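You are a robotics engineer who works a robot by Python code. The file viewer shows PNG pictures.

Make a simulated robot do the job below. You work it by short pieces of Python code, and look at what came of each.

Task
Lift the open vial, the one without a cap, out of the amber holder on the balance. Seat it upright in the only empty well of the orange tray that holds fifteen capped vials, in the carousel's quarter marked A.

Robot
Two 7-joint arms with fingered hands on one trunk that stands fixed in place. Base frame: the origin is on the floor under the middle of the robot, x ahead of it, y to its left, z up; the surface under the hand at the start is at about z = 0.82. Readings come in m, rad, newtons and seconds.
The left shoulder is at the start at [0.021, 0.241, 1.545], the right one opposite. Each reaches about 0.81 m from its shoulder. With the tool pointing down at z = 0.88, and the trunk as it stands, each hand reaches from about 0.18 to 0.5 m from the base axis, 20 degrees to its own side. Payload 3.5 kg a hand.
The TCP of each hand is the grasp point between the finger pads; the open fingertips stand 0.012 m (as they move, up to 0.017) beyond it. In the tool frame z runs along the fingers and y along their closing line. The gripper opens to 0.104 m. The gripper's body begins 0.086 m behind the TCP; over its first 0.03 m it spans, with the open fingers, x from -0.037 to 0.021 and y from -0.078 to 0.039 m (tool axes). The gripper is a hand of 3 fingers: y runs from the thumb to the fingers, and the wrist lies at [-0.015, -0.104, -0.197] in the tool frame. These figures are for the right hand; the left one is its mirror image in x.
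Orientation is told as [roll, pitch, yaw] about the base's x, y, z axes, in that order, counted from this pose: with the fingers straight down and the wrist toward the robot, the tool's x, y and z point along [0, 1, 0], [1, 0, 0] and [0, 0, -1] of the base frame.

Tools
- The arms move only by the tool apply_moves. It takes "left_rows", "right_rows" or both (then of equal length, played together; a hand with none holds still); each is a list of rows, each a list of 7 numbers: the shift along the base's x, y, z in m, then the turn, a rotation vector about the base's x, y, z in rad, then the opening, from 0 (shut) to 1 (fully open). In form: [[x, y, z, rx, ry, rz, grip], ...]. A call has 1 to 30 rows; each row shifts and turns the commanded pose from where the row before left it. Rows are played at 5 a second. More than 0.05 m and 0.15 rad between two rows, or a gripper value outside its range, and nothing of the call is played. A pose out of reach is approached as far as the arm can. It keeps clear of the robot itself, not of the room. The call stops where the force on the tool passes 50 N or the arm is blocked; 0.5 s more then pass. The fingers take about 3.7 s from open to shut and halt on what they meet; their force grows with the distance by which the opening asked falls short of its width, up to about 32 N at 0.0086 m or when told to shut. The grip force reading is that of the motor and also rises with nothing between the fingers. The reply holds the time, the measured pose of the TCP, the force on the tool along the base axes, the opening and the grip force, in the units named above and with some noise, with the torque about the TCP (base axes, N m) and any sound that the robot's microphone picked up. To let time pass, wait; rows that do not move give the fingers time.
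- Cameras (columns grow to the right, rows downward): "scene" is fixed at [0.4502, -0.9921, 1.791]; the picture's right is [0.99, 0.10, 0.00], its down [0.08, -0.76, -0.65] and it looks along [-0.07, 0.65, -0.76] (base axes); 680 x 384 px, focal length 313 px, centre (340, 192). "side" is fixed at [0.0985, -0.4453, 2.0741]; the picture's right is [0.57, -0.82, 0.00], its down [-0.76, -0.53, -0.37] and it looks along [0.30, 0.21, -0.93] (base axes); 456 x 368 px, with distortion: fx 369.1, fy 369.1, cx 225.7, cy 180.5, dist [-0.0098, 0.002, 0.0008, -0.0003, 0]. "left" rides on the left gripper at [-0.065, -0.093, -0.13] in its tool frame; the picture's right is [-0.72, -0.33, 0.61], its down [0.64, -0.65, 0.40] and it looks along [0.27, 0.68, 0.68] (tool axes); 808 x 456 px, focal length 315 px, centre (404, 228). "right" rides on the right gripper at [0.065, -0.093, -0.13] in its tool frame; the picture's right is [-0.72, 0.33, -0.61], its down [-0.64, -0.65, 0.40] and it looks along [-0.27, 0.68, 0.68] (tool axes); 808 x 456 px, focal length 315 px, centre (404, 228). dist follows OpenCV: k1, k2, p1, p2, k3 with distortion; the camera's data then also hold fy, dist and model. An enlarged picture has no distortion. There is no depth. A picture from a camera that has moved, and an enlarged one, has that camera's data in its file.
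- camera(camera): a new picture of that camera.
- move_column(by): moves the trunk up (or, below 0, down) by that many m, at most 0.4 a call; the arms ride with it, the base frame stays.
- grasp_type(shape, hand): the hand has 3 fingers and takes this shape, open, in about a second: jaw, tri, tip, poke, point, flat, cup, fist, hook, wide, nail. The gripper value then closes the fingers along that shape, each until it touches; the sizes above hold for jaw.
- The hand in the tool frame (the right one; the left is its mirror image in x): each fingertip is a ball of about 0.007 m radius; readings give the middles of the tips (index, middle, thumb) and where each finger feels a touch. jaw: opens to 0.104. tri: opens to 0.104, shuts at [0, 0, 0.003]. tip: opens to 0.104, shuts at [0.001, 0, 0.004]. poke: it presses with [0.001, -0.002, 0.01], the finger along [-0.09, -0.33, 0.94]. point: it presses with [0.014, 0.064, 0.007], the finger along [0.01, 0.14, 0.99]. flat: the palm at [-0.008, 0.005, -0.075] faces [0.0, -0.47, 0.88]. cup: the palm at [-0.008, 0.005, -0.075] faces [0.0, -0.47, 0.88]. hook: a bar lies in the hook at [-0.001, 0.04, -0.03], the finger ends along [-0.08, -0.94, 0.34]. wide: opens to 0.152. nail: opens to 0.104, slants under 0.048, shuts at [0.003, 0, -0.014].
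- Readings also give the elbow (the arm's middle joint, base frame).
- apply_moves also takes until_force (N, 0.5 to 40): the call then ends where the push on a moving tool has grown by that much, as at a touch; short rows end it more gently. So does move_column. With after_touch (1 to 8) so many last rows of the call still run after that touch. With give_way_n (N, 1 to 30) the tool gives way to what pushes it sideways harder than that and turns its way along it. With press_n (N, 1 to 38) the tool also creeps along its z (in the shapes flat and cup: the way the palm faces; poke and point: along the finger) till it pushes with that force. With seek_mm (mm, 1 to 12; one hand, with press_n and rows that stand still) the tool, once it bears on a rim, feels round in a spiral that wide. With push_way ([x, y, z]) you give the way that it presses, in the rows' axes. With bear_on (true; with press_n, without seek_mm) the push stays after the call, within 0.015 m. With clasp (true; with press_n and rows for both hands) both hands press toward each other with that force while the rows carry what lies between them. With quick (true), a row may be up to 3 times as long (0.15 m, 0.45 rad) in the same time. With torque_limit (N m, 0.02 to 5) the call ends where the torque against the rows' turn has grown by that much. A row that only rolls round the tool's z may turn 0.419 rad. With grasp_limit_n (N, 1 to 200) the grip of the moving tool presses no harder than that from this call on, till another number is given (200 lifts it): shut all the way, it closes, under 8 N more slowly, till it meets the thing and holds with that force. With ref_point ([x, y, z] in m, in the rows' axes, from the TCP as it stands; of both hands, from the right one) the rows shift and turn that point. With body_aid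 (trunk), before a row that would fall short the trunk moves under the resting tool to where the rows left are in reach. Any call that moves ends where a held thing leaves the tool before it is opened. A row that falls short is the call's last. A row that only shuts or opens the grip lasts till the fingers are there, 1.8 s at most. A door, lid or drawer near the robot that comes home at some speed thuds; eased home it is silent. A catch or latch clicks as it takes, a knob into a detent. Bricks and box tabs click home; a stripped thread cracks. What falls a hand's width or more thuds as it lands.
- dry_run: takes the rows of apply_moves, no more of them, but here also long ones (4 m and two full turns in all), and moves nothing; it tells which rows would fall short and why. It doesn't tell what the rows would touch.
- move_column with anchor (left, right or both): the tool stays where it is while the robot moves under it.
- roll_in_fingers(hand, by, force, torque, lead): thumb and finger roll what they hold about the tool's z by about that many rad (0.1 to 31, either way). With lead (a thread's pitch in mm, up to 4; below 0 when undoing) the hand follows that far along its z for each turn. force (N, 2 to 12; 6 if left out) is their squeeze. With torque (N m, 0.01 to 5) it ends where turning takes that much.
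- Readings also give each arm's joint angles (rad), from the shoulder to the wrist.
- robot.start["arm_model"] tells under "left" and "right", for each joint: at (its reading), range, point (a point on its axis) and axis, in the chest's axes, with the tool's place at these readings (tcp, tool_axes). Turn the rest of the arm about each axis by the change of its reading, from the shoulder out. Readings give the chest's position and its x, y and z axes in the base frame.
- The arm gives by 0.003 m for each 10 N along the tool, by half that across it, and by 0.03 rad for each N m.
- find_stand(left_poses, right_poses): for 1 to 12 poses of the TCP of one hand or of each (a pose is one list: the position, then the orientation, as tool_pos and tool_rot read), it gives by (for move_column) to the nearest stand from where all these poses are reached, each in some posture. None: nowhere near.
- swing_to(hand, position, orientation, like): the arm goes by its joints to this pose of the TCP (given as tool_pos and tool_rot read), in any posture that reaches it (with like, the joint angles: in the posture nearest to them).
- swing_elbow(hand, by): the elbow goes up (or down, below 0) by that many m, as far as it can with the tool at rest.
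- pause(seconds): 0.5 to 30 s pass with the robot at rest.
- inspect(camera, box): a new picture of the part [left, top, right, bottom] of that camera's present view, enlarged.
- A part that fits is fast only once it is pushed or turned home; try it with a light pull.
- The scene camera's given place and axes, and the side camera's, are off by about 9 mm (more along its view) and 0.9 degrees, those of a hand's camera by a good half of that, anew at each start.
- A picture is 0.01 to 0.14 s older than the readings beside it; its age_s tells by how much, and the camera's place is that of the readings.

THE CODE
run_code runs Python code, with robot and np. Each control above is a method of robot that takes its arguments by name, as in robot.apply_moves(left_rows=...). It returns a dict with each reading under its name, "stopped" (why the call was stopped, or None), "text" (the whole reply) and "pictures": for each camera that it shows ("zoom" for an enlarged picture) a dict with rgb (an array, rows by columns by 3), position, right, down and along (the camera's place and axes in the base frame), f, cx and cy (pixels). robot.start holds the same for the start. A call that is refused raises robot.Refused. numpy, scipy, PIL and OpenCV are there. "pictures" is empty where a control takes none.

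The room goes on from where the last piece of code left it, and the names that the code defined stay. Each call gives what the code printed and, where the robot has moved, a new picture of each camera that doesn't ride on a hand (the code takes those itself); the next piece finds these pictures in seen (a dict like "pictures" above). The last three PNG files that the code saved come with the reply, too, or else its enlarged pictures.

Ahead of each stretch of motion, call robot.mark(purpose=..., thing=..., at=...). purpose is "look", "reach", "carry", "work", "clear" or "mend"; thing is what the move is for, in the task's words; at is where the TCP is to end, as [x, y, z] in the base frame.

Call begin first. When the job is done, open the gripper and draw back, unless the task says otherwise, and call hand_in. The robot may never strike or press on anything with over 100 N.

Request:
begin()

```text
The code runs in /workdir/runs/start0.
clock: 0.0
left_tool_pos: [0.5894, -0.0029, 1.3425]
left_tool_rot: [-0.001, 0.001, 0.001]
left_force: [-0.3, 0.6, 0.0]
left_ft_torque: [-0.03, -0.01, 0.02]
left_grip_width: 0.1036
left_grasp_force: 0.1
left_shape: jaw
left_fingertips: [[-0.006, 0.0582, 0.0031], [0.0112, 0.0588, 0.0039], [-0.0003, -0.0589, 0.0017]]
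left_joint angles: [1.21, -0.021, -0.939, 1.157, 0.433, -1.532, 0.845]
left_elbow: [0.3086, 0.2092, 1.4511]
right_tool_pos: [0.367, -0.4326, 1.2407]
right_tool_rot: [0.0, -0.001, 0.003]
right_force: [0.4, 0.1, 1.2]
right_ft_torque: [0.01, 0.01, 0.01]
right_grip_width: 0.1039
right_grasp_force: 0.1
right_shape: jaw
right_fingertips: [[0.0055, 0.0577, 0.003], [-0.0105, 0.0586, 0.0037], [0.0, -0.0591, 0.0019]]
right_joint angles: [-0.571, 1.237, 0.386, 2.114, 0.937, -0.949, 0.489]
right_elbow: [-0.0053, -0.5281, 1.4578]
trunk travel left (down, up): [-0.639, 0.115]
chest position: [0.0013, 0.0004, 1.5449]
chest axes: [[1.0, 0.0002, -0.0028], [-0.0002, 1.0, 0.0], [0.0028, 0.0, 1.0]]
at 0 s; pictures: scene, side
```

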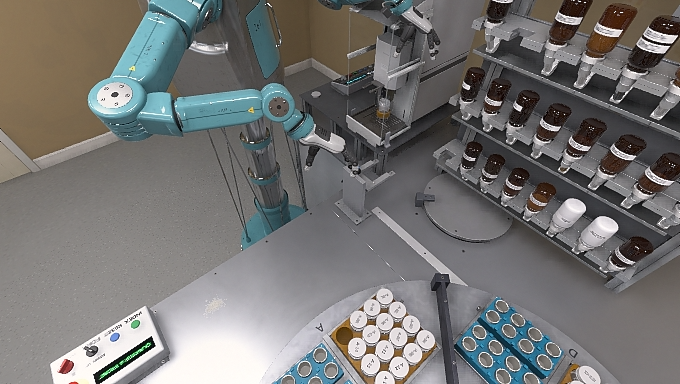

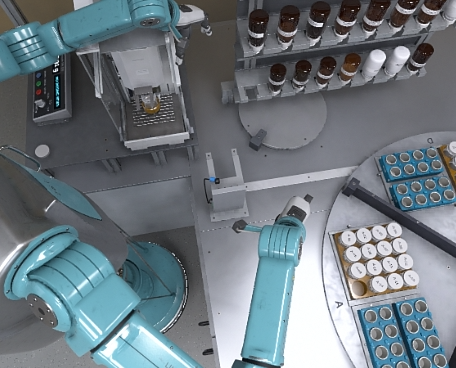

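```python
from PIL import Image
import cv2
def save(p,name,scale=1):
    im=Image.fromarray(np.asarray(p['rgb']).astype(np.uint8))
    if scale!=1: im=im.resize((int(im.width*scale),int(im.height*scale)),Image.LANCZOS)
    im.save(name)
def info(p): return {k:(v if k!='rgb' else np.asarray(v).shape) for k,v in p.items()}
print(robot.start.keys())
print(robot.start['arm_model'])
for k,p in robot.start['pictures'].items(): print(k,info(p))
save(robot.start['pictures']['scene'],'scene.png',2.5)
save(robot.start['pictures']['side'],'side.png',3)
```

```text
dict_keys(['stopped', 'text', 'clock', 'left_tool_pos', 'left_tool_rot', 'left_force', 'left_ft_torque', 'left_grip_width', 'left_grasp_force', 'left_shape', 'left_fingertips', 'left_joint angles', 'left_elbow', 'right_tool_pos', 'right_tool_rot', 'right_force', 'right_ft_torque', 'right_grip_width', 'right_grasp_force', 'right_shape', 'right_fingertips', 'right_joint angles', 'right_elbow', 'trunk travel left (down, up)', 'chest position', 'chest axes', 'pictures', 'arm_model'])
{'left': {'at': [1.20969, -0.02042, -0.93846, 1.15768, 0.43267, -1.53275, 0.84491], 'range': [[-1.15192, 2.96706], [-0.40143, 2.56563], [-2.56563, 2.56563], [0.03491, 2.51327], [-2.86234, 2.86234], [-2.00713, 2.00713], [-3.00197, 3.00197]], 'point': [[0.02, 0.1735, 0.0], [0.02, 0.2405, 0.0], [0.1046, 0.2387, -0.032], [0.3076, 0.2112, -0.0905], [0.3792, 0.1534, -0.0733], [0.4839, 0.012, -0.0033], [0.5171, 0.0121, -0.0471]], 'axis': [[0.0, -1.0, 0.0], [0.3534, 0.0, 0.9355], [-0.9353, 0.0205, 0.3533], [-0.2964, -0.5909, -0.7503], [-0.5527, 0.7468, -0.3699], [-0.5957, -0.6644, -0.4514], [-0.6035, -0.0007, 0.7974]], 'slides': [False, False, False, False, False, False, False], 'tcp': [0.5887, -0.0029, -0.2003], 'tool_axes': [[-0.0011, 1.0, 0.0001], [1.0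, 0.0011, 0.0021], [0.0021, 0.0001, -1.0]]}, 'right': {'at': [-0.57125, 1.23779, 0.38624, 2.11359, 0.93654, -0.94963, 0.48852], 'range': [[-1.15192, 2.96706], [-0.40143, 2.56563], [-2.56563, 2.56563], [0.03491, 2.51327], [-2.86234, 2.86234], [-2.00713, 2.00713], [-3.00197, 3.00197]], 'point': [[0.02, -0.1735, 0.0], [0.02, -0.2405, 0.0], [0.004, -0.326, -0.0249], [-0.0054, -0.5291, -0.0887], [0.087, -0.5201, -0.1012], [0.2618, -0.4476, -0.1069], [0.295, -0.4476, -0.1508]], 'axis': [[0.0, -1.0, 0.0], [-0.8413, 0.0, 0.5406], [-0.1767, -0.9451, -0.275], [0.1564, -0.3028, 0.9401], [0.9234, 0.3827, -0.0304], [0.3751, -0.8825, 0.2837], [0.6038, 0.0004, -0.7971]], 'slides': [False, False, False, False, False, False, False], 'tcp': [0.3667, -0.4325, -0.3039], 'tool_axes': [[-0.0011, 1.0, -0.0003], [1.0, 0.0011, 0.0025], [0.0025, -0.0003, -1.0]]}}
scene {'position': array([ 0.4502, -0.9921,  1.791 ]), 'right': array([0.9946, 0.1039, 0.    ]), 'down': array([ 0.079 , -0.7565, -0.6492]), 'along': array([-0.0675,  0.6457, -0.7606]), 'f': 312.8, 'cx': 340.0, 'cy': 192.0, 'age_s': 0.091, 'rgb': (384, 680, 3)}
right {'position': array([ 0.2747, -0.3682,  1.3706]), 'right': array([ 0.3273, -0.7182,  0.6141]), 'down': array([-0.6517, -0.6422, -0.4037]), 'along': array([ 0.6842, -0.268 , -0.6782]), 'f': 314.6, 'cx': 404.0, 'cy': 228.0, 'age_s': 0.081, 'rgb': (456, 808, 3)}
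left {'position': array([ 0.4979, -0.0677,  1.472 ]), 'right': array([-0.3257, -0.7198, -0.6131]), 'down': array([-0.6541,  0.6398, -0.4035]), 'along': array([ 0.6826,  0.2696, -0.6791]), 'f': 314.6, 'cx': 404.0, 'cy': 228.0, 'age_s': 0.102, 'rgb': (456, 808, 3)}
side {'position': array([ 0.0985, -0.4453,  2.0741]), 'right': array([ 0.5717, -0.8205,  0.    ]), 'down': array([-0.7625, -0.5313, -0.3691]), 'along': array([ 0.3029,  0.211 , -0.9294]), 'f': 369.1, 'cx': 225.7, 'cy': 180.5, 'fy': 369.1, 'dist': array([-0.0098,  0.002 ,  0.0008, -0.0003,  0.    ]), 'model': 'radial', 'age_s': 0.104, 'rgb': (368, 456, 3)}
at 0 s; pictures: scene.png, side.png
```

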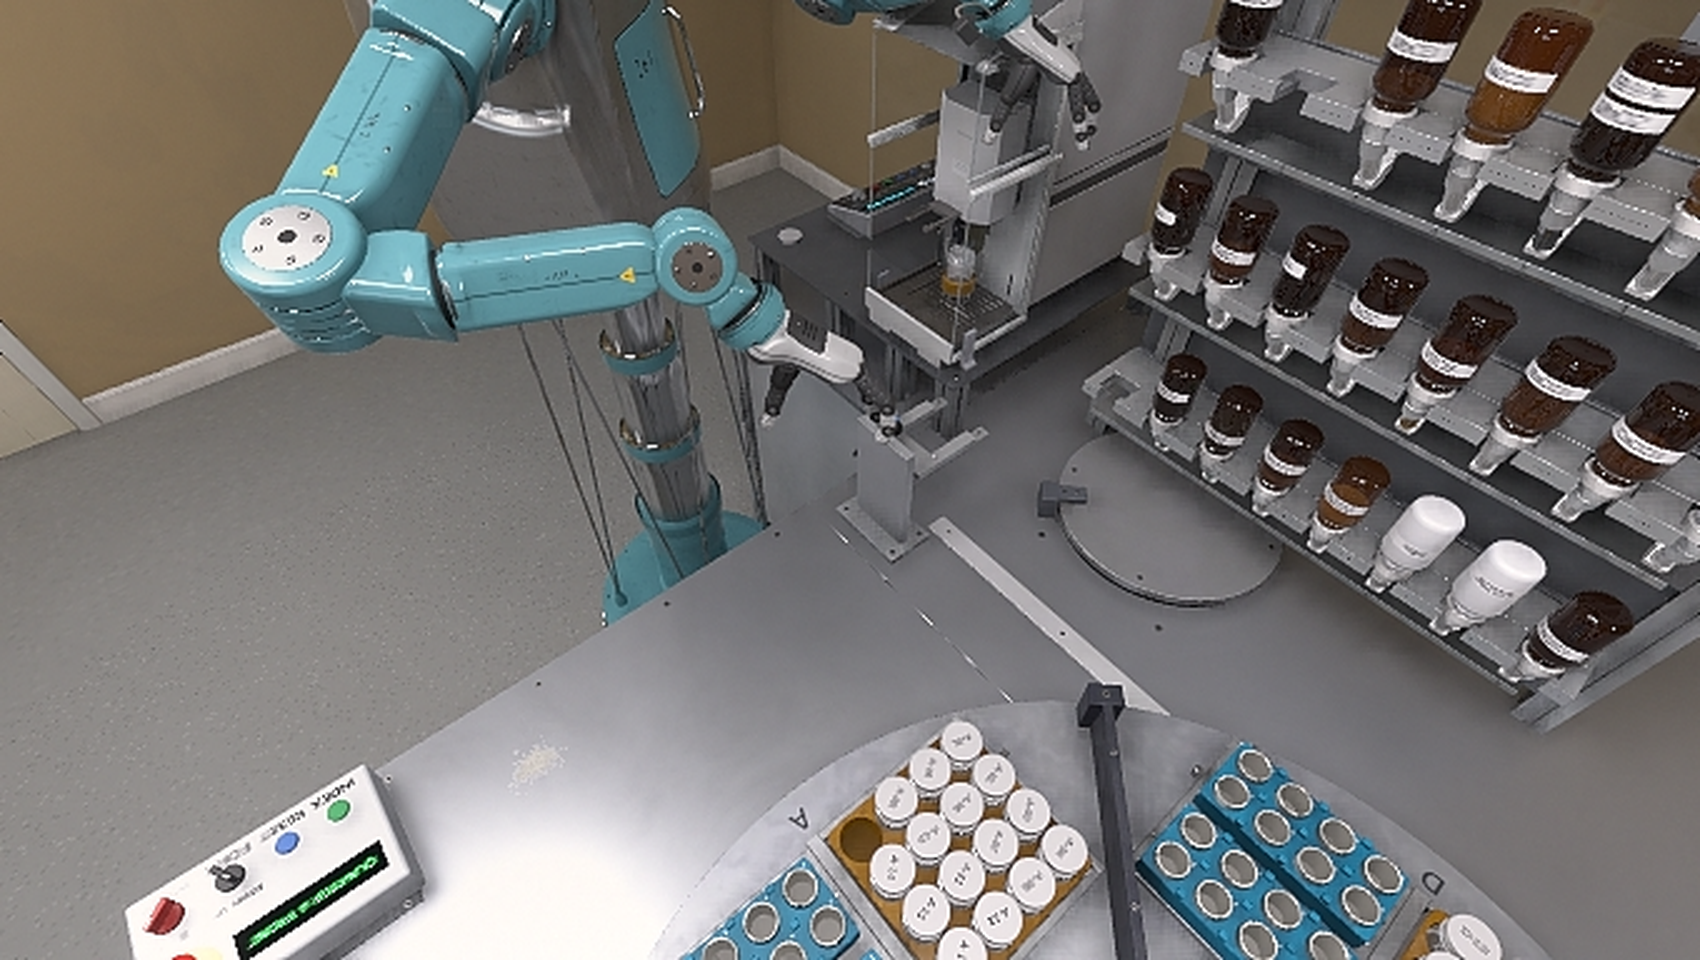

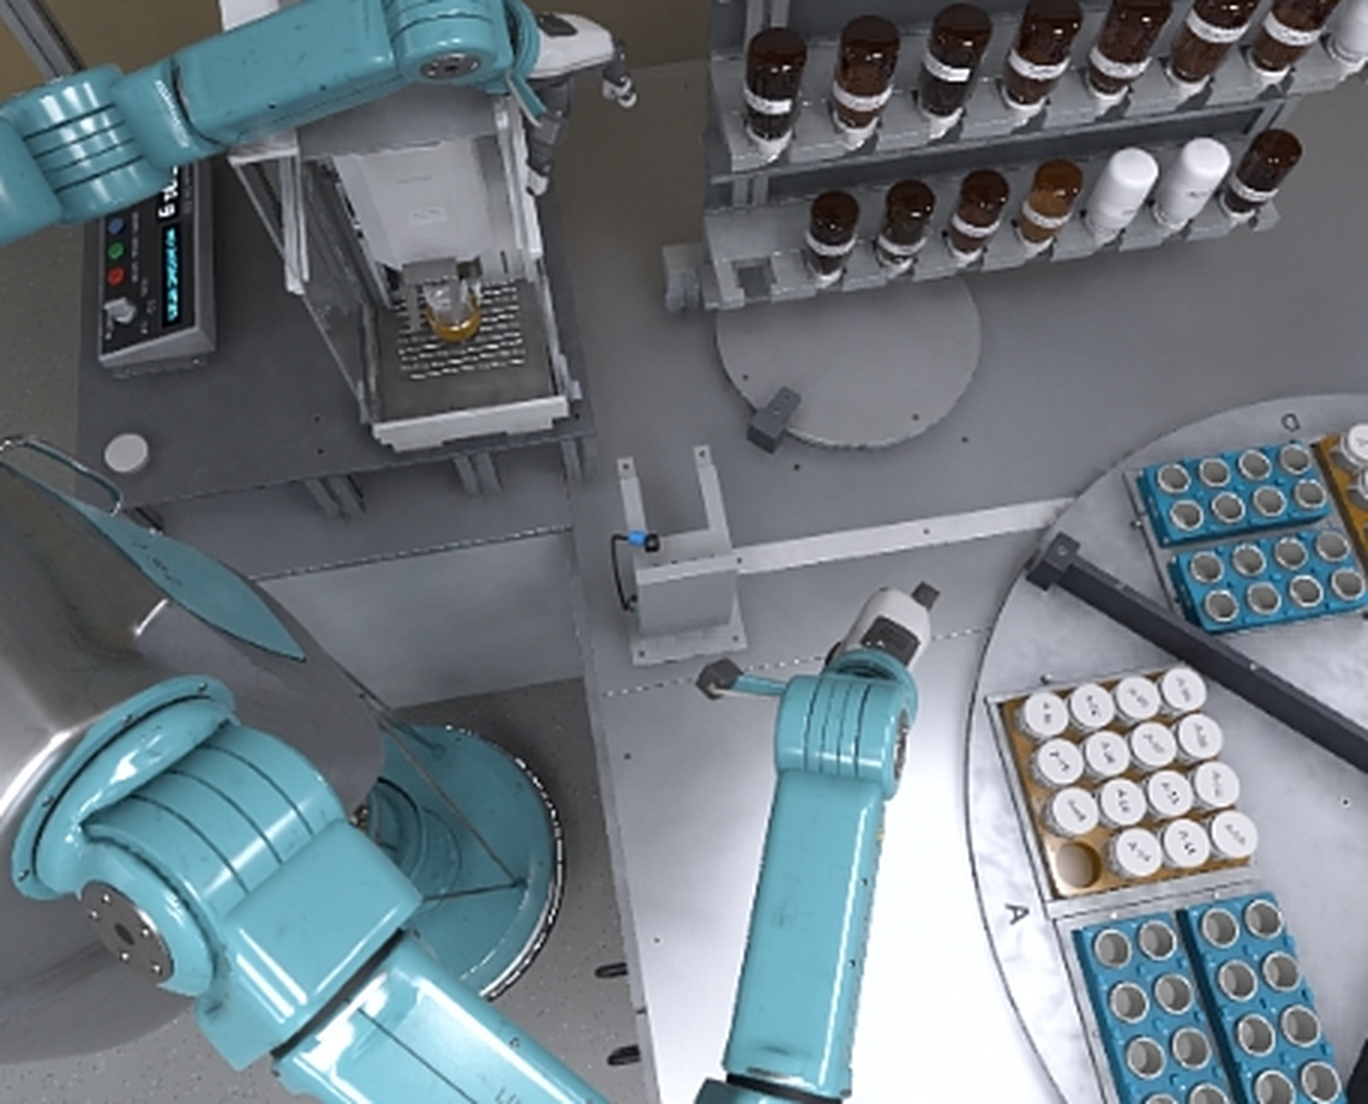

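```python
L0=robot.camera(camera='left')['pictures']['left']; R0=robot.camera(camera='right')['pictures']['right']
print(info(L0)); print(info(R0))
save(L0,'l.png',2); save(R0,'r.png',2)
```

```text
{'position': array([ 0.4979, -0.0677,  1.472 ]), 'right': array([-0.3257, -0.7198, -0.6131]), 'down': array([-0.6541,  0.6398, -0.4035]), 'along': array([ 0.6826,  0.2696, -0.6791]), 'f': 314.6, 'cx': 404.0, 'cy': 228.0, 'age_s': 0.102, 'rgb': (456, 808, 3)}
{'position': array([ 0.2747, -0.3682,  1.3706]), 'right': array([ 0.3273, -0.7182,  0.6141]), 'down': array([-0.6517, -0.6422, -0.4037]), 'along': array([ 0.6842, -0.268 , -0.6782]), 'f': 314.6, 'cx': 404.0, 'cy': 228.0, 'age_s': 0.081, 'rgb': (456, 808, 3)}
at 0 s; pictures: l.png, r.png
```

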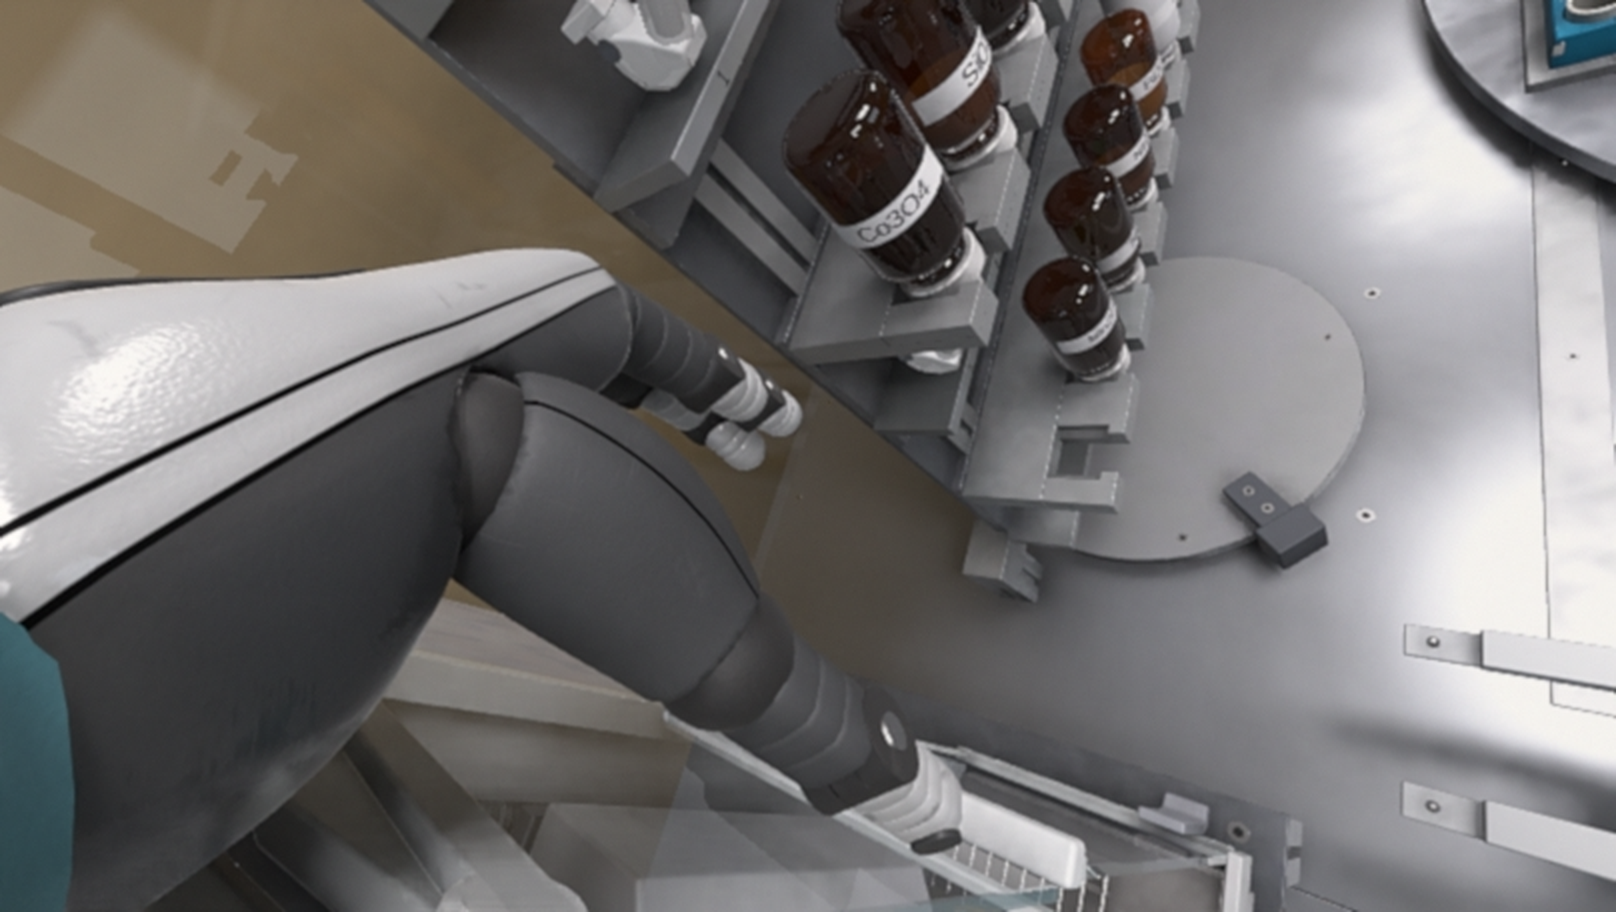

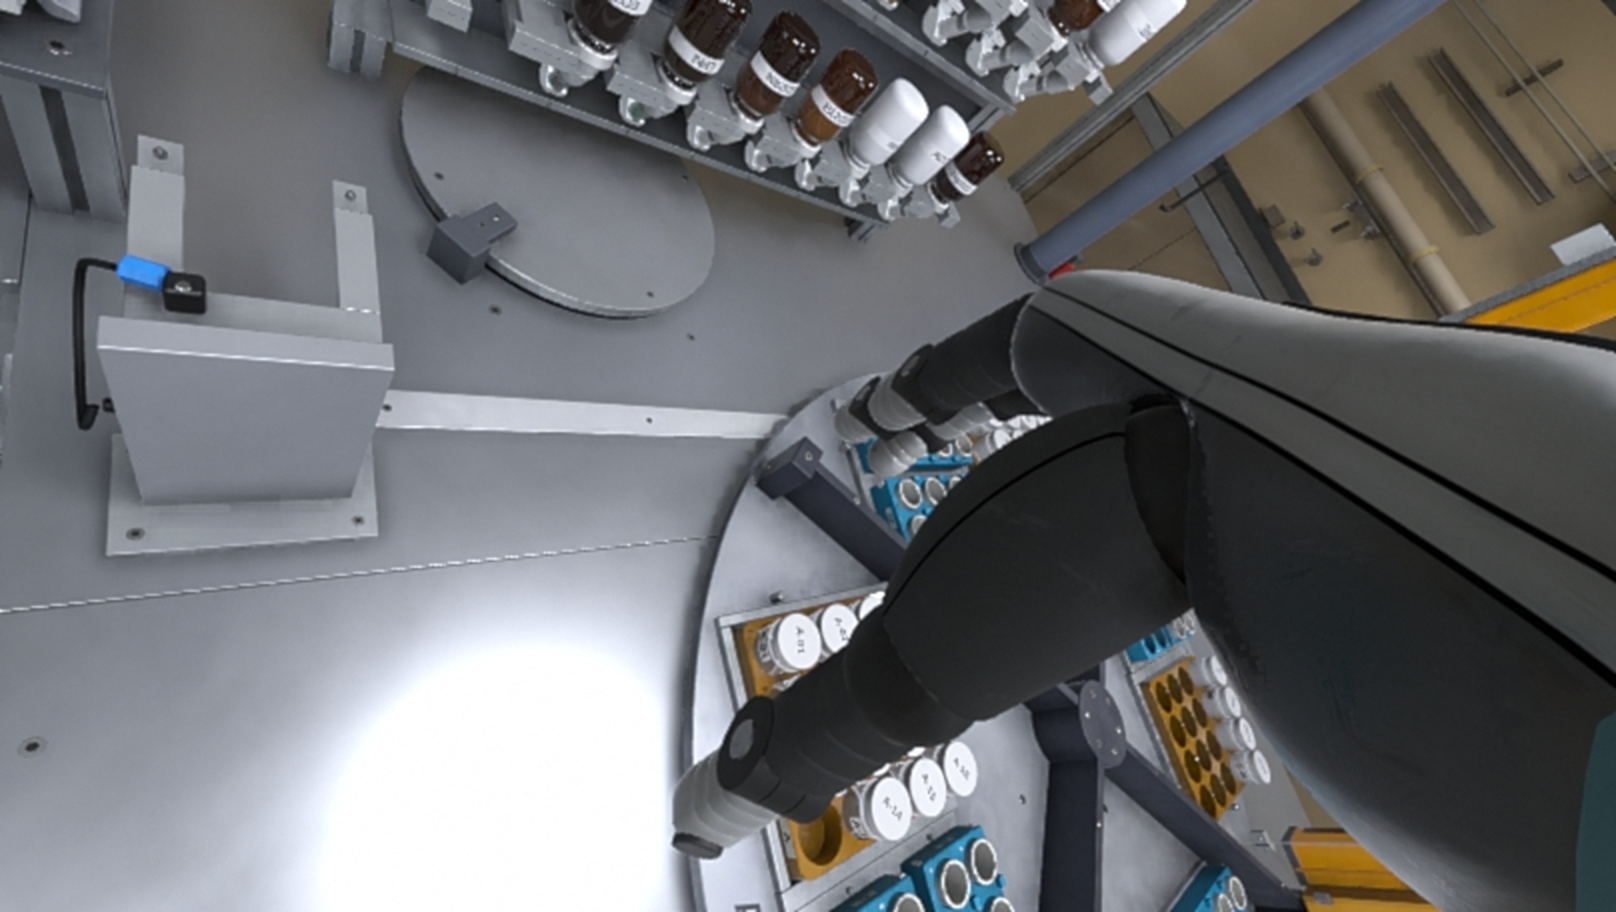

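```python
def insp(cam,box,name=None,scale=1):
    p=robot.inspect(camera=cam,box=box)['pictures']['zoom']
    if name: save(p,name,scale)
    return p
A=insp('scene',[320,0,460,160],'a.png'); print(info(A))
B=insp('side',[60,10,210,170],'b.png'); print(info(B))
```

```text
{'position': array([ 0.4502, -0.9921,  1.791 ]), 'right': array([0.9946, 0.1039, 0.    ]), 'down': array([ 0.079 , -0.7565, -0.6492]), 'along': array([-0.0675,  0.6457, -0.7606]), 'f': 750.7, 'cx': 220.0, 'cy': 460.8, 'age_s': 0.091, 'rgb': (384, 680, 3)}
{'position': array([ 0.0985, -0.4453,  2.0741]), 'right': array([ 0.5717, -0.8205,  0.    ]), 'down': array([-0.7625, -0.5313, -0.3691]), 'along': array([ 0.3029,  0.211 , -0.9294]), 'f': 854.8, 'cx': 438.6, 'cy': 396.7, 'age_s': 0.104, 'rgb': (373, 456, 3)}
at 0 s; pictures: a.png, b.png
```

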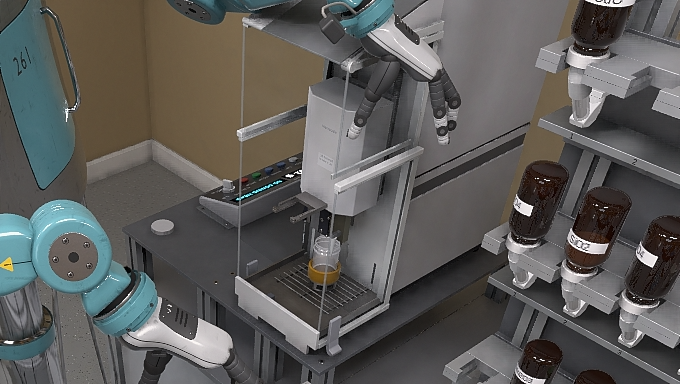

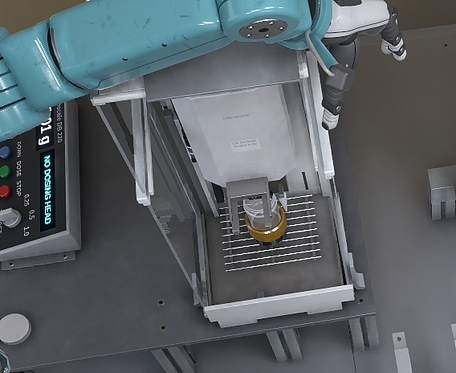

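```python
A1=insp('scene',[330,90,443,154],'a.png',2); print(info(A1))
A2=insp('scene',[330,40,443,104],'a2.png',2); print(info(A2))
B1=insp('side',[112,75,188,136],'b.png',3); print(info(B1))
```

```text
{'position': array([ 0.4502, -0.9921,  1.791 ]), 'right': array([0.9946, 0.1039, 0.    ]), 'down': array([ 0.079 , -0.7565, -0.6492]), 'along': array([-0.0675,  0.6457, -0.7606]), 'f': 1876.8, 'cx': 61.0, 'cy': 612.0, 'age_s': 0.091, 'rgb': (384, 680, 3)}
{'position': array([ 0.4502, -0.9921,  1.791 ]), 'right': array([0.9946, 0.1039, 0.    ]), 'down': array([ 0.079 , -0.7565, -0.6492]), 'along': array([-0.0675,  0.6457, -0.7606]), 'f': 1876.8, 'cx': 61.0, 'cy': 912.0, 'age_s': 0.091, 'rgb': (384, 680, 3)}
{'position': array([ 0.0985, -0.4453,  2.0741]), 'right': array([ 0.5717, -0.8205,  0.    ]), 'down': array([-0.7625, -0.5313, -0.3691]), 'along': array([ 0.3029,  0.211 , -0.9294]), 'f': 2209.0, 'cx': 681.7, 'cy': 635.8, 'age_s': 0.104, 'rgb': (373, 456, 3)}
at 0 s; pictures: a.png, a2.png, b.png
```

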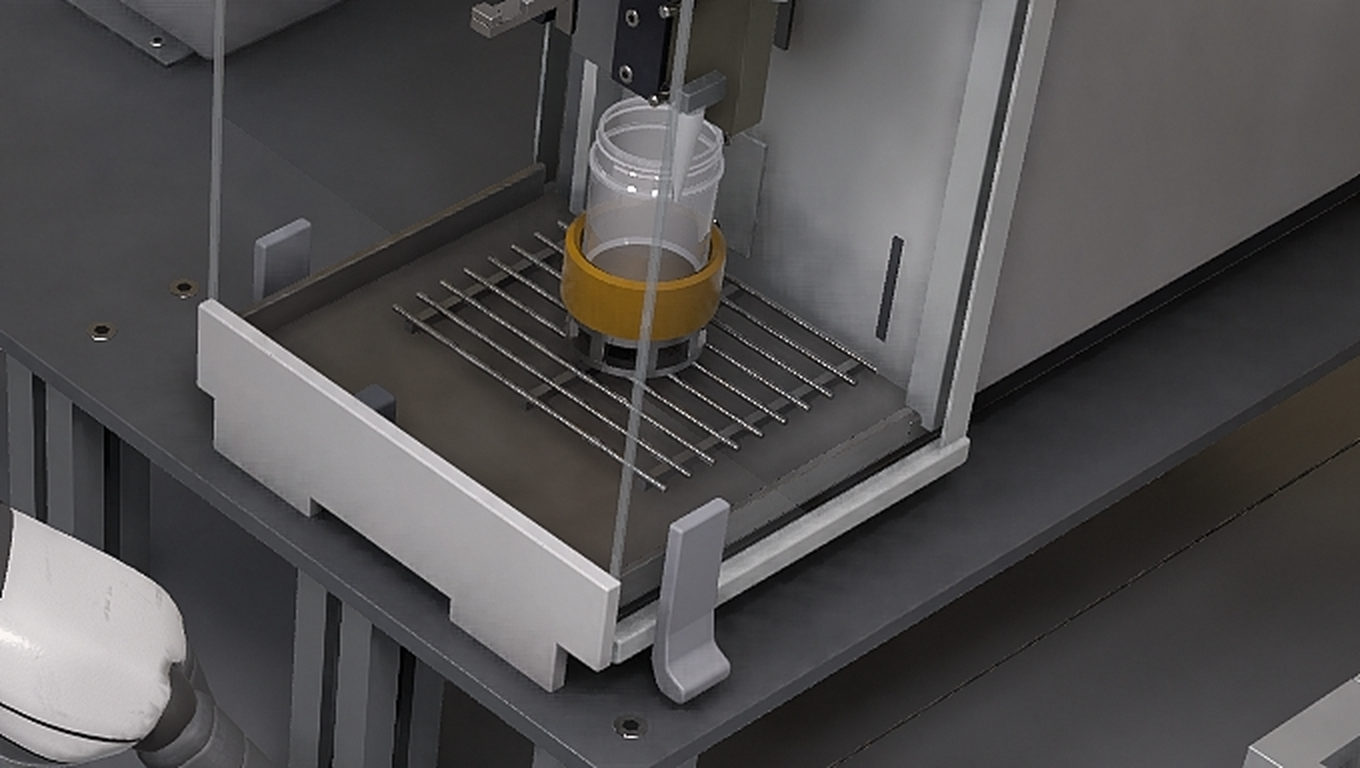

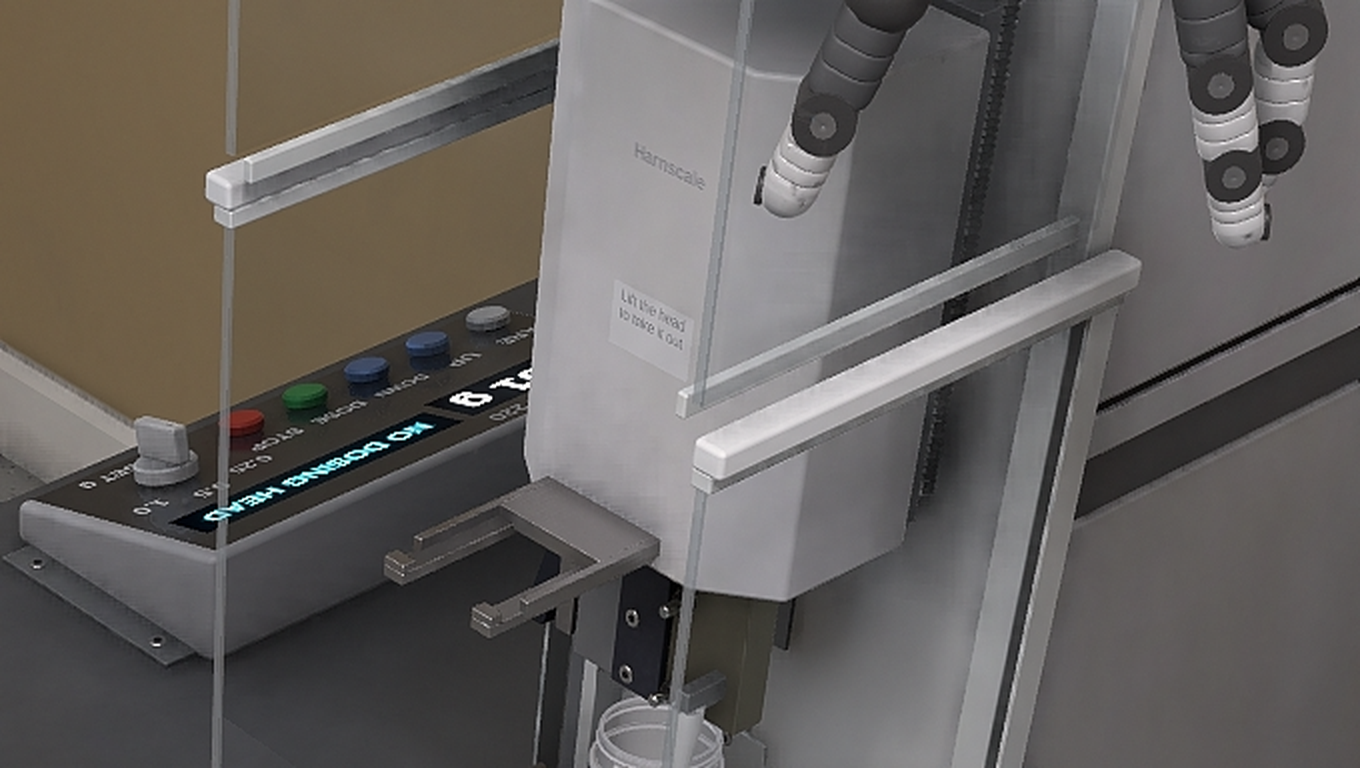

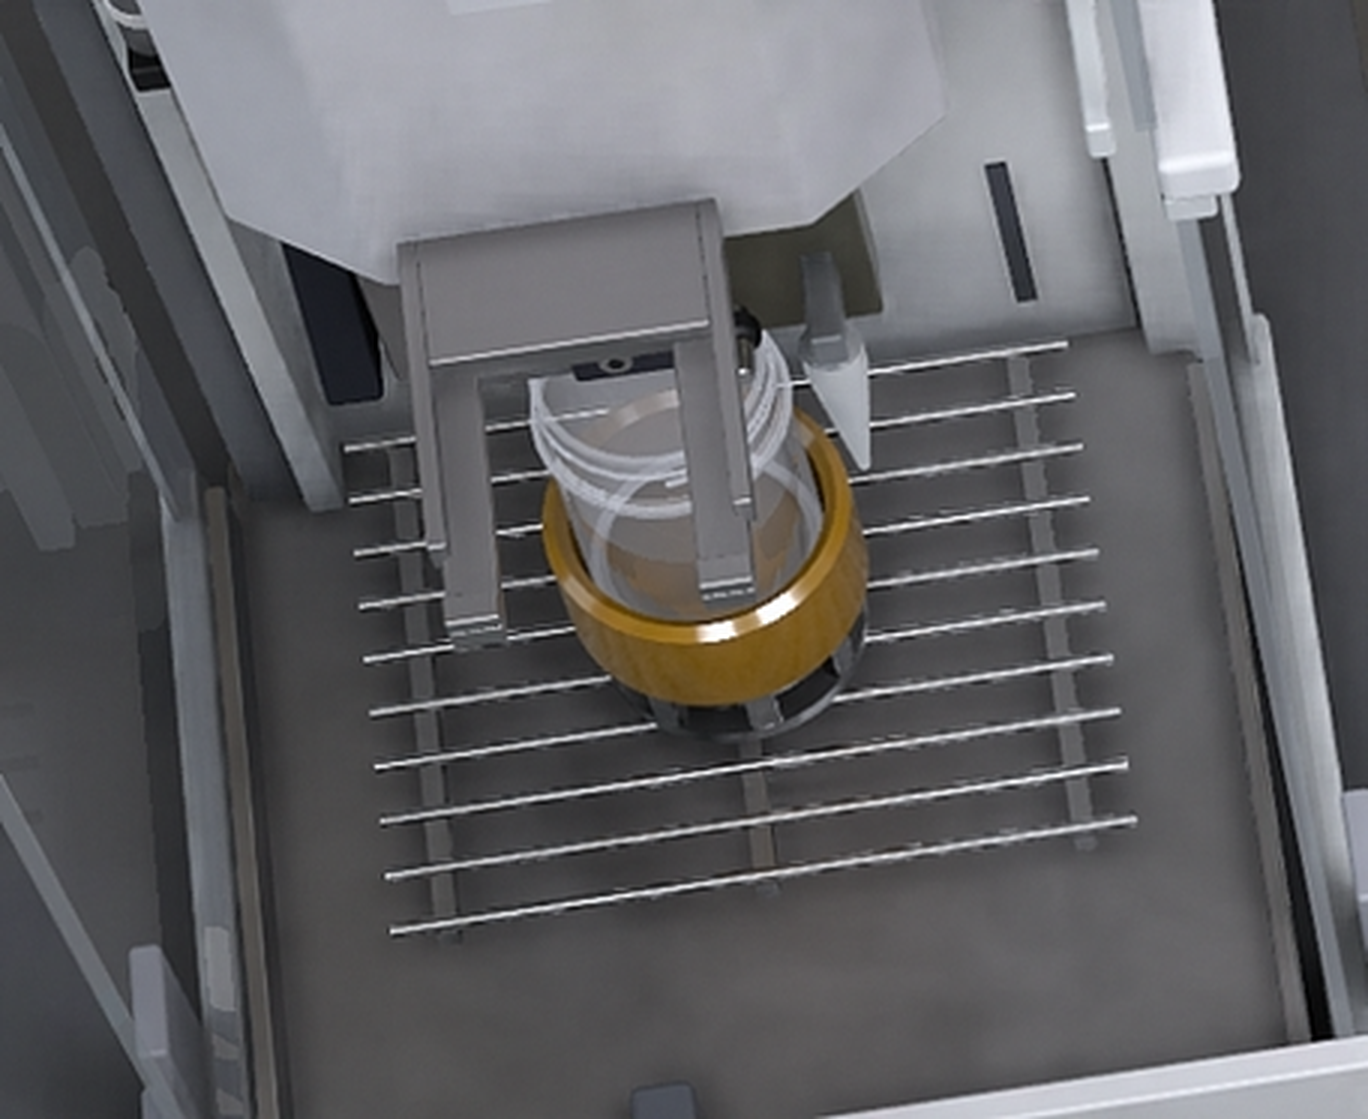

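```python
def ray(p,uv,s=1):
    u,v=uv[0]/s,uv[1]/s
    d=p['along']+p['right']*(u-p['cx'])/p['f']+p['down']*(v-p['cy'])/p['f']
    return np.array(p['position']),d/np.linalg.norm(d)
def tri(*rs):
    M=np.zeros((3,3));b=np.zeros(3)
    for o,d in rs:
        P=np.eye(3)-np.outer(d,d);M+=P;b+=P@o
    x=np.linalg.solve(M,b)
    return x,[round(float(np.linalg.norm(np.cross(x-o,d))),4) for o,d in rs]
def onz(r,z):
    o,d=r;return o+d*(z-o[2])/d[2]
def proj(p,x,s=1):
    d=np.array(x)-p['position'];z=d@p['along']
    return np.array([p['cx']+p['f']*(d@p['right'])/z,p['cy']+p['f']*(d@p['down'])/z]).T*s
np.set_printoptions(precision=4,suppress=True,linewidth=160)
for n,(pa,a),b in [('grid FL',(A1,(394,307)),(391,932)),('grid FR',(A1,(665,489)),(1136,821)),('grid BR',(A1,(876,370)),(1067,345)),
  ('forkL',(A2,(396,562)),(476,628)),('forkR',(A2,(482,614)),(728,594)),('holder top',(A1,(645,243)),(697,515)),('vial top',(A1,(659,132)),(660,385)),('rail R',(A2,(708,445)),(1198,165))]:
    print(n,*tri(ray(pa,a,2),ray(B1,b,3)))
C1=insp('scene',[310,280,490,384],'a.png',2); print(info(C1))
D1=insp('side',[320,215,430,305],'b.png',3); print(info(D1))
```

```text
grid FL [0.4376 0.1808 0.9551] [0.0096, 0.0096]
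grid FR [0.5376 0.0763 0.9605] [0.0087, 0.0087]
grid BR [0.614  0.1531 0.9615] [0.0101, 0.0101]
forkL [0.4313 0.1002 1.1439] [0.0084, 0.0084]
forkR [0.4596 0.07   1.1454] [0.008, 0.008]
holder top [0.526  0.1664 0.9999] [0.0097, 0.0097]
vial top [0.5252 0.1627 1.0475] [0.0089, 0.0089]
rail R [0.5191 0.0049 1.243 ] [0.0084, 0.0084]
{'position': array([ 0.4502, -0.9921,  1.791 ]), 'right': array([0.9946, 0.1039, 0.    ]), 'down': array([ 0.079 , -0.7565, -0.6492]), 'along': array([-0.0675,  0.6457, -0.7606]), 'f': 1155.0, 'cx': 118.5, 'cy': -324.9, 'age_s': 0.091, 'rgb': (384, 680, 3)}
{'position': array([ 0.0985, -0.4453,  2.0741]), 'right': array([ 0.5717, -0.8205,  0.    ]), 'down': array([-0.7625, -0.5313, -0.3691]), 'along': array([ 0.3029,  0.211 , -0.9294]), 'f': 1521.2, 'cx': -389.1, 'cy': -142.3, 'age_s': 0.104, 'rgb': (373, 456, 3)}
at 0 s; pictures: a.png, b.png
```

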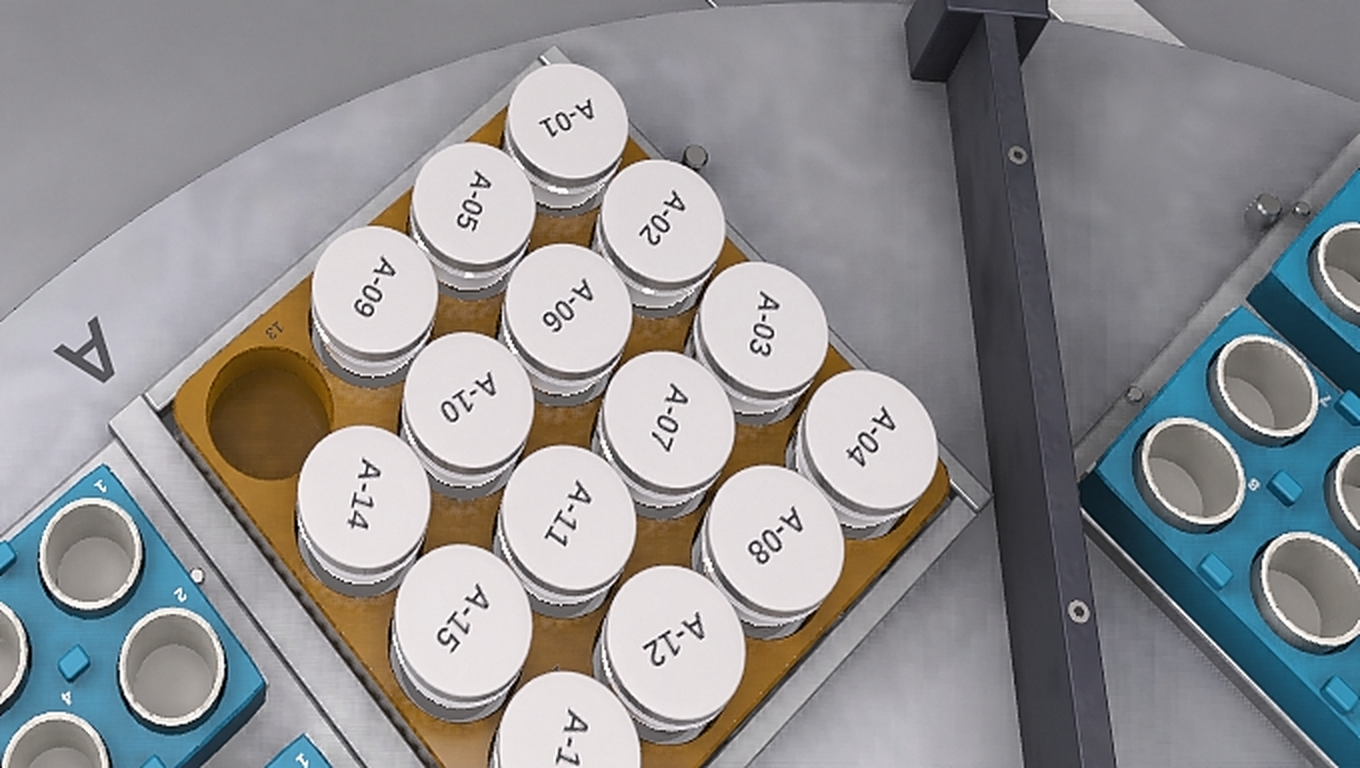

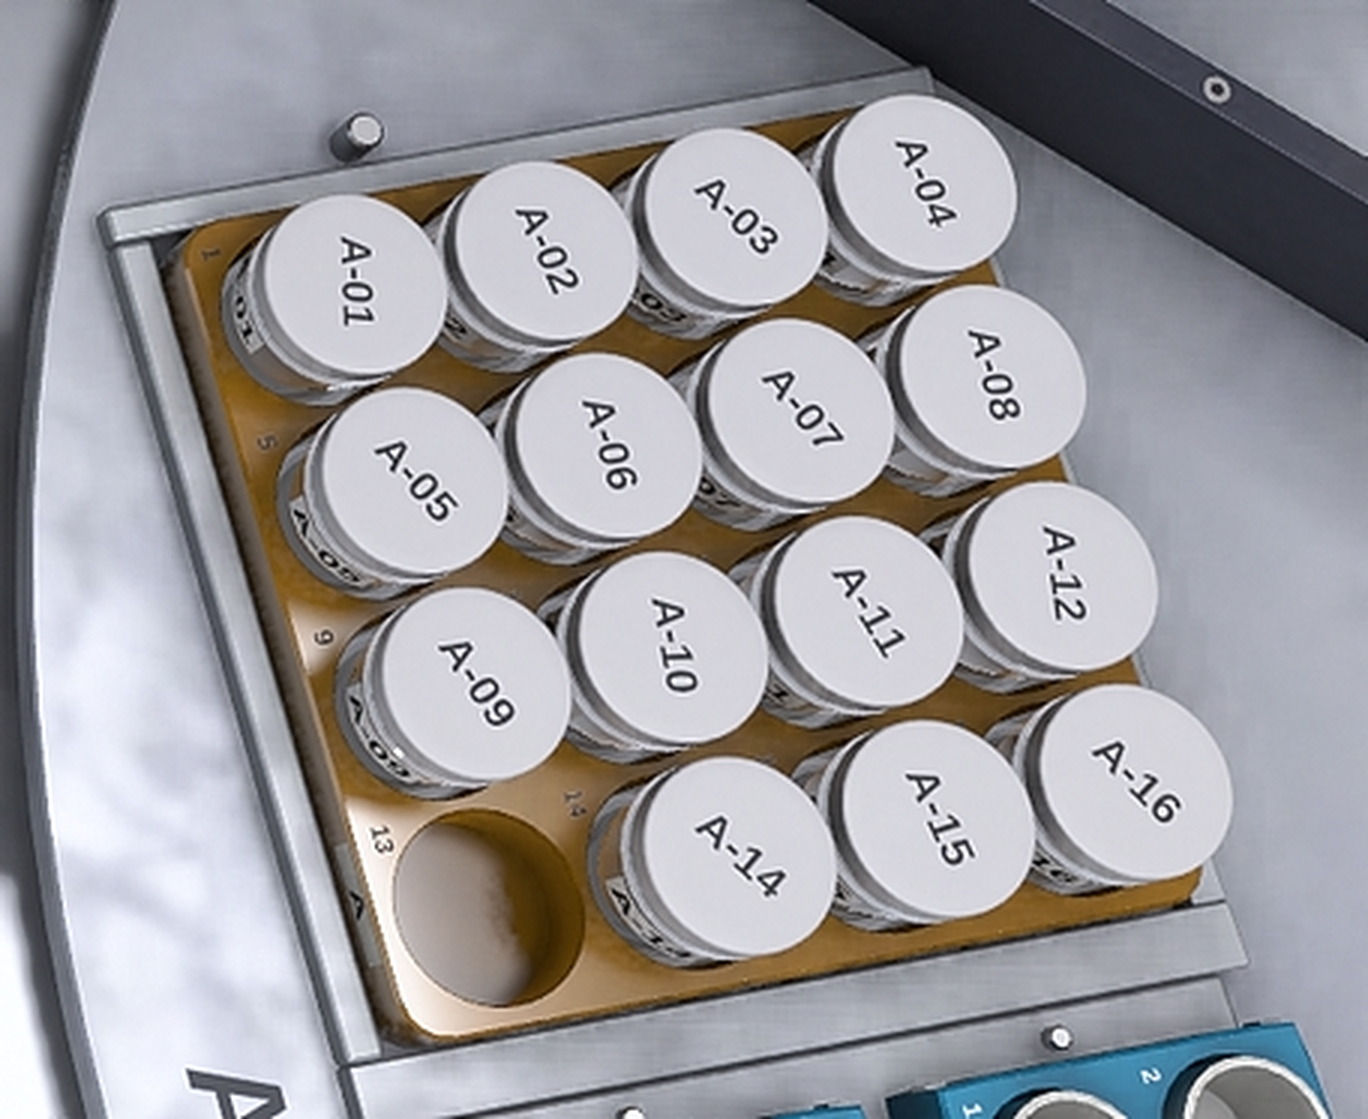

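```python
import time
SZ={'scene':(680,384),'side':(456,368),'left':(808,456),'right':(808,456)}
F0={'scene':(312.8,340,192),'side':(369.1,225.7,180.5),'left':(314.6,404,228),'right':(314.6,404,228)}
def mosaic(cam,S=4,region=None):
    W,H=SZ[cam];f,cx,cy=F0[cam]
    out=np.zeros((H*S,W*S,3),np.uint8)
    x0,y0,x1,y1=region or (0,0,W,H)
    tw,th=W/S,H/S
    nx=int(np.ceil((x1-x0-tw)/(tw-4)))+1; ny=int(np.ceil((y1-y0-th)/(th-4)))+1
    for xx in np.linspace(x0,max(x0,x1-tw),max(nx,1)):
        for yy in np.linspace(y0,max(y0,y1-th),max(ny,1)):
            p=robot.inspect(camera=cam,box=[int(xx),int(yy),min(W,int(xx+tw)),min(H,int(yy+th))])['pictures']['zoom']
            k=f*S/p['f']
            # continuous coords: U=k*(u-cx_p)+cx*S ; index = cont-0.5
            M=np.array([[k,0,k*(0.5-p['cx'])+cx*S-0.5],[0,k,k*(0.5-p['cy'])+cy*S-0.5]])
            im=np.asarray(p['rgb']).astype(np.uint8)
            w=cv2.warpAffine(im,M,(W*S,H*S),flags=cv2.INTER_CUBIC,borderMode=cv2.BORDER_REPLICATE)
            m=cv2.warpAffine(np.ones(im.shape[:2],np.uint8),M,(W*S,H*S),flags=cv2.INTER_NEAREST)>0
            out[m]=w[m]
    return dict(rgb=out,position=p['position'],right=p['right'],down=p['down'],along=p['along'],f=f*S,cx=cx*S,cy=cy*S,cam=cam)
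t=time.time()
MS={c:mosaic(c) for c in ['scene','side']}
print(time.time()-t)
def crop(p,box,name,s=1):
    im=Image.fromarray(p['rgb']).crop(box)
    if s!=1: im=im.resize((int(im.width*s),int(im.height*s)),Image.LANCZOS)
    im.save(name)
crop(MS['scene'],(1000,0,2200,1200),'a.png')
crop(MS['side'],(400,0,1600,1100),'b.png')
```

```text
20.530721426010132
at 0 s; pictures: a.png, b.png
```

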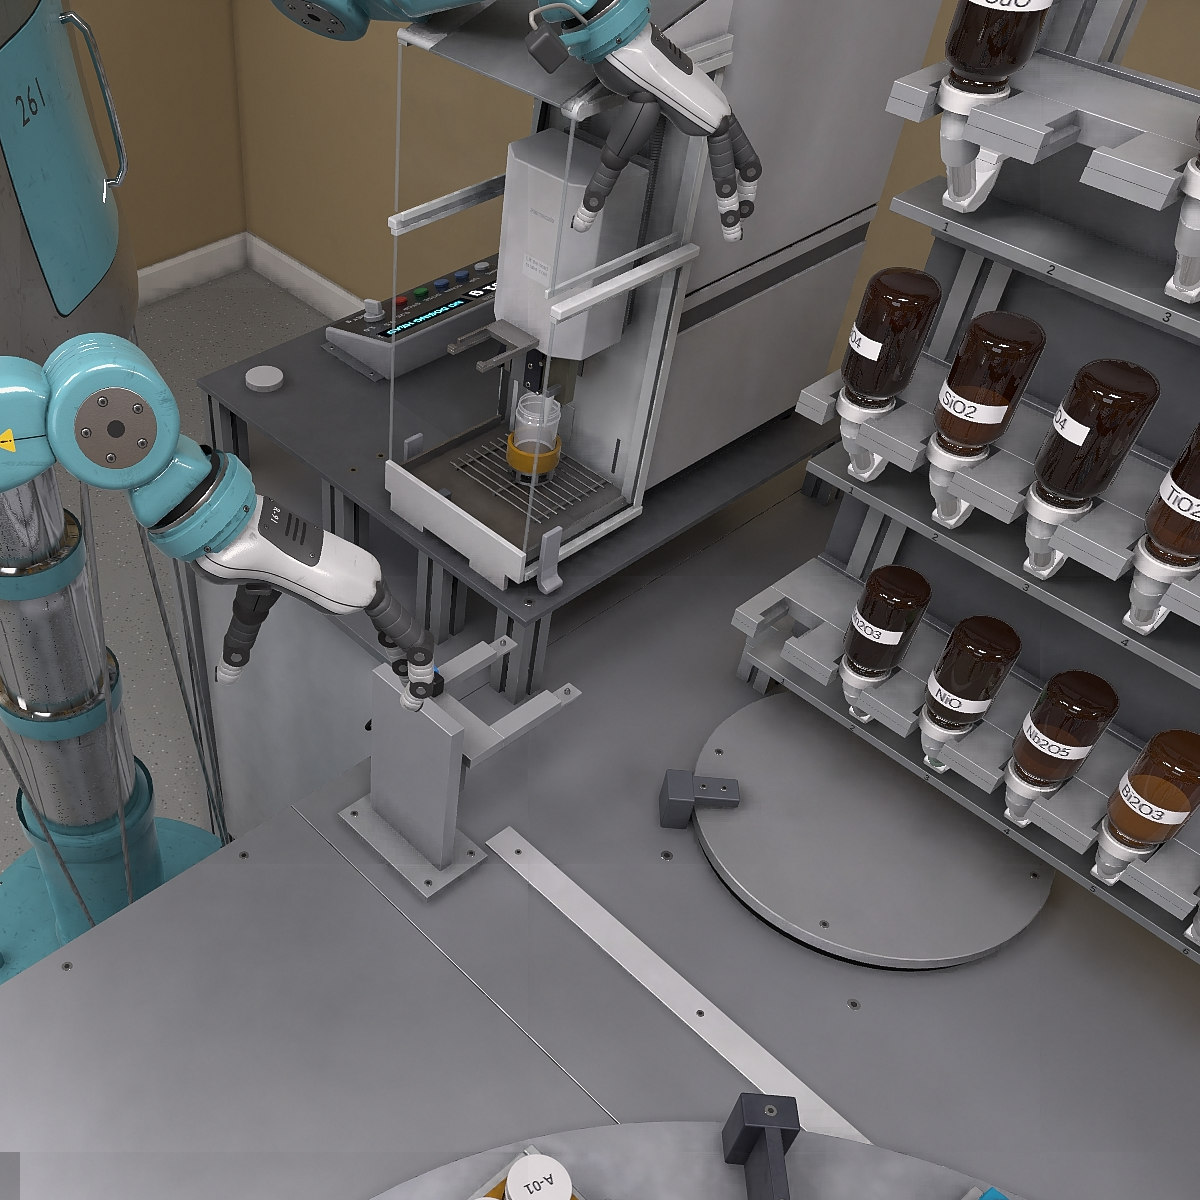

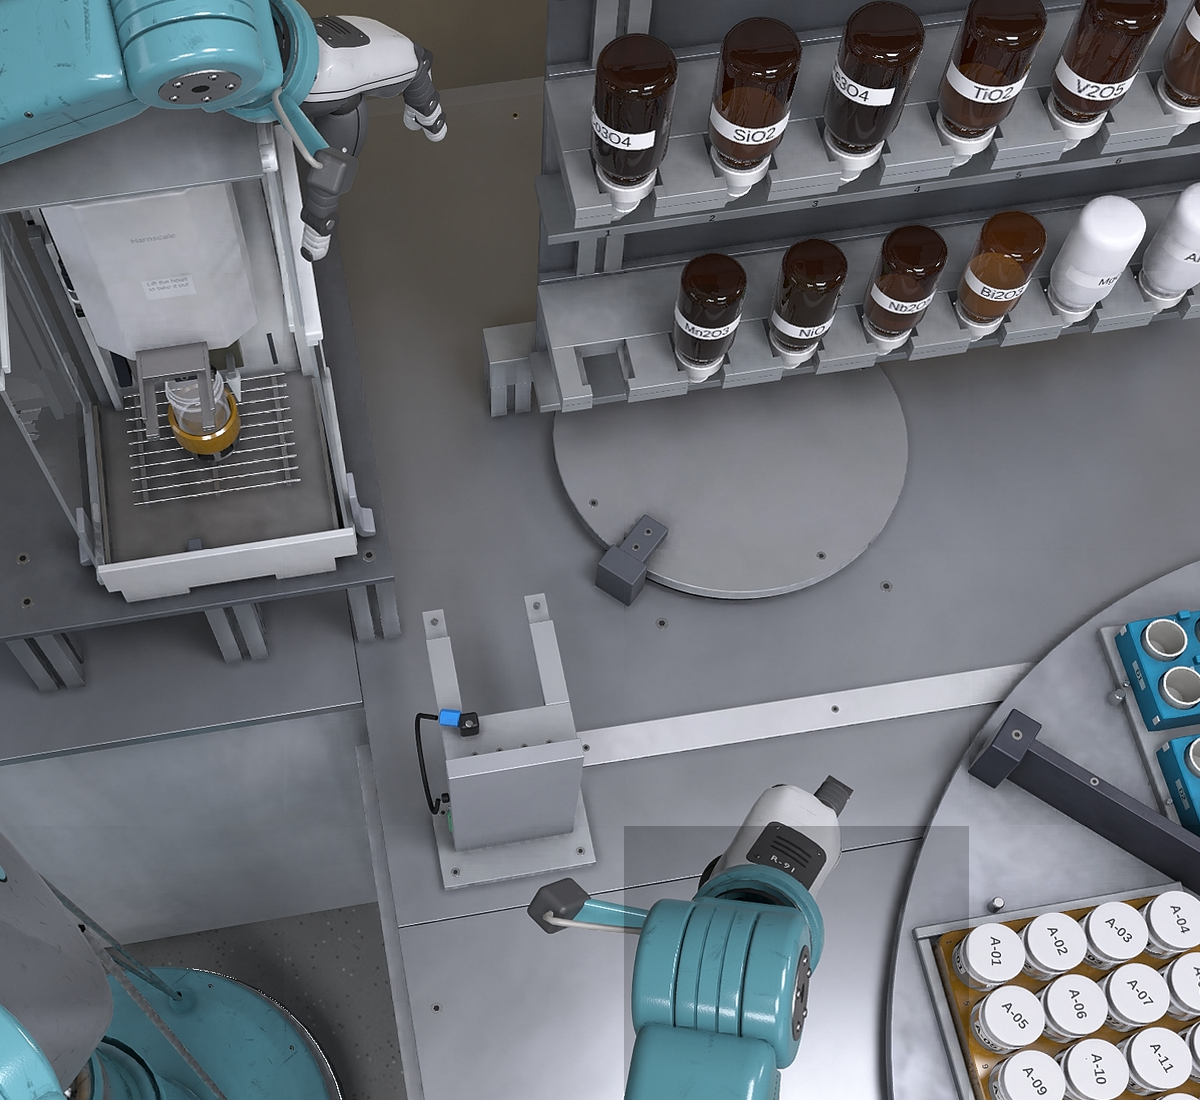

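```python
MS['left']=mosaic('left',4,(330,100,808,456)); MS['right']=mosaic('right',4,(0,0,520,456))
crop(MS['left'],(1900,400,3232,1824),'a.png')
crop(MS['right'],(0,0,1800,1200),'b.png')
crop(MS['right'],(1000,1000,2080,1824),'c.png')
```

```text
at 0 s; pictures: a.png, b.png, c.png
```

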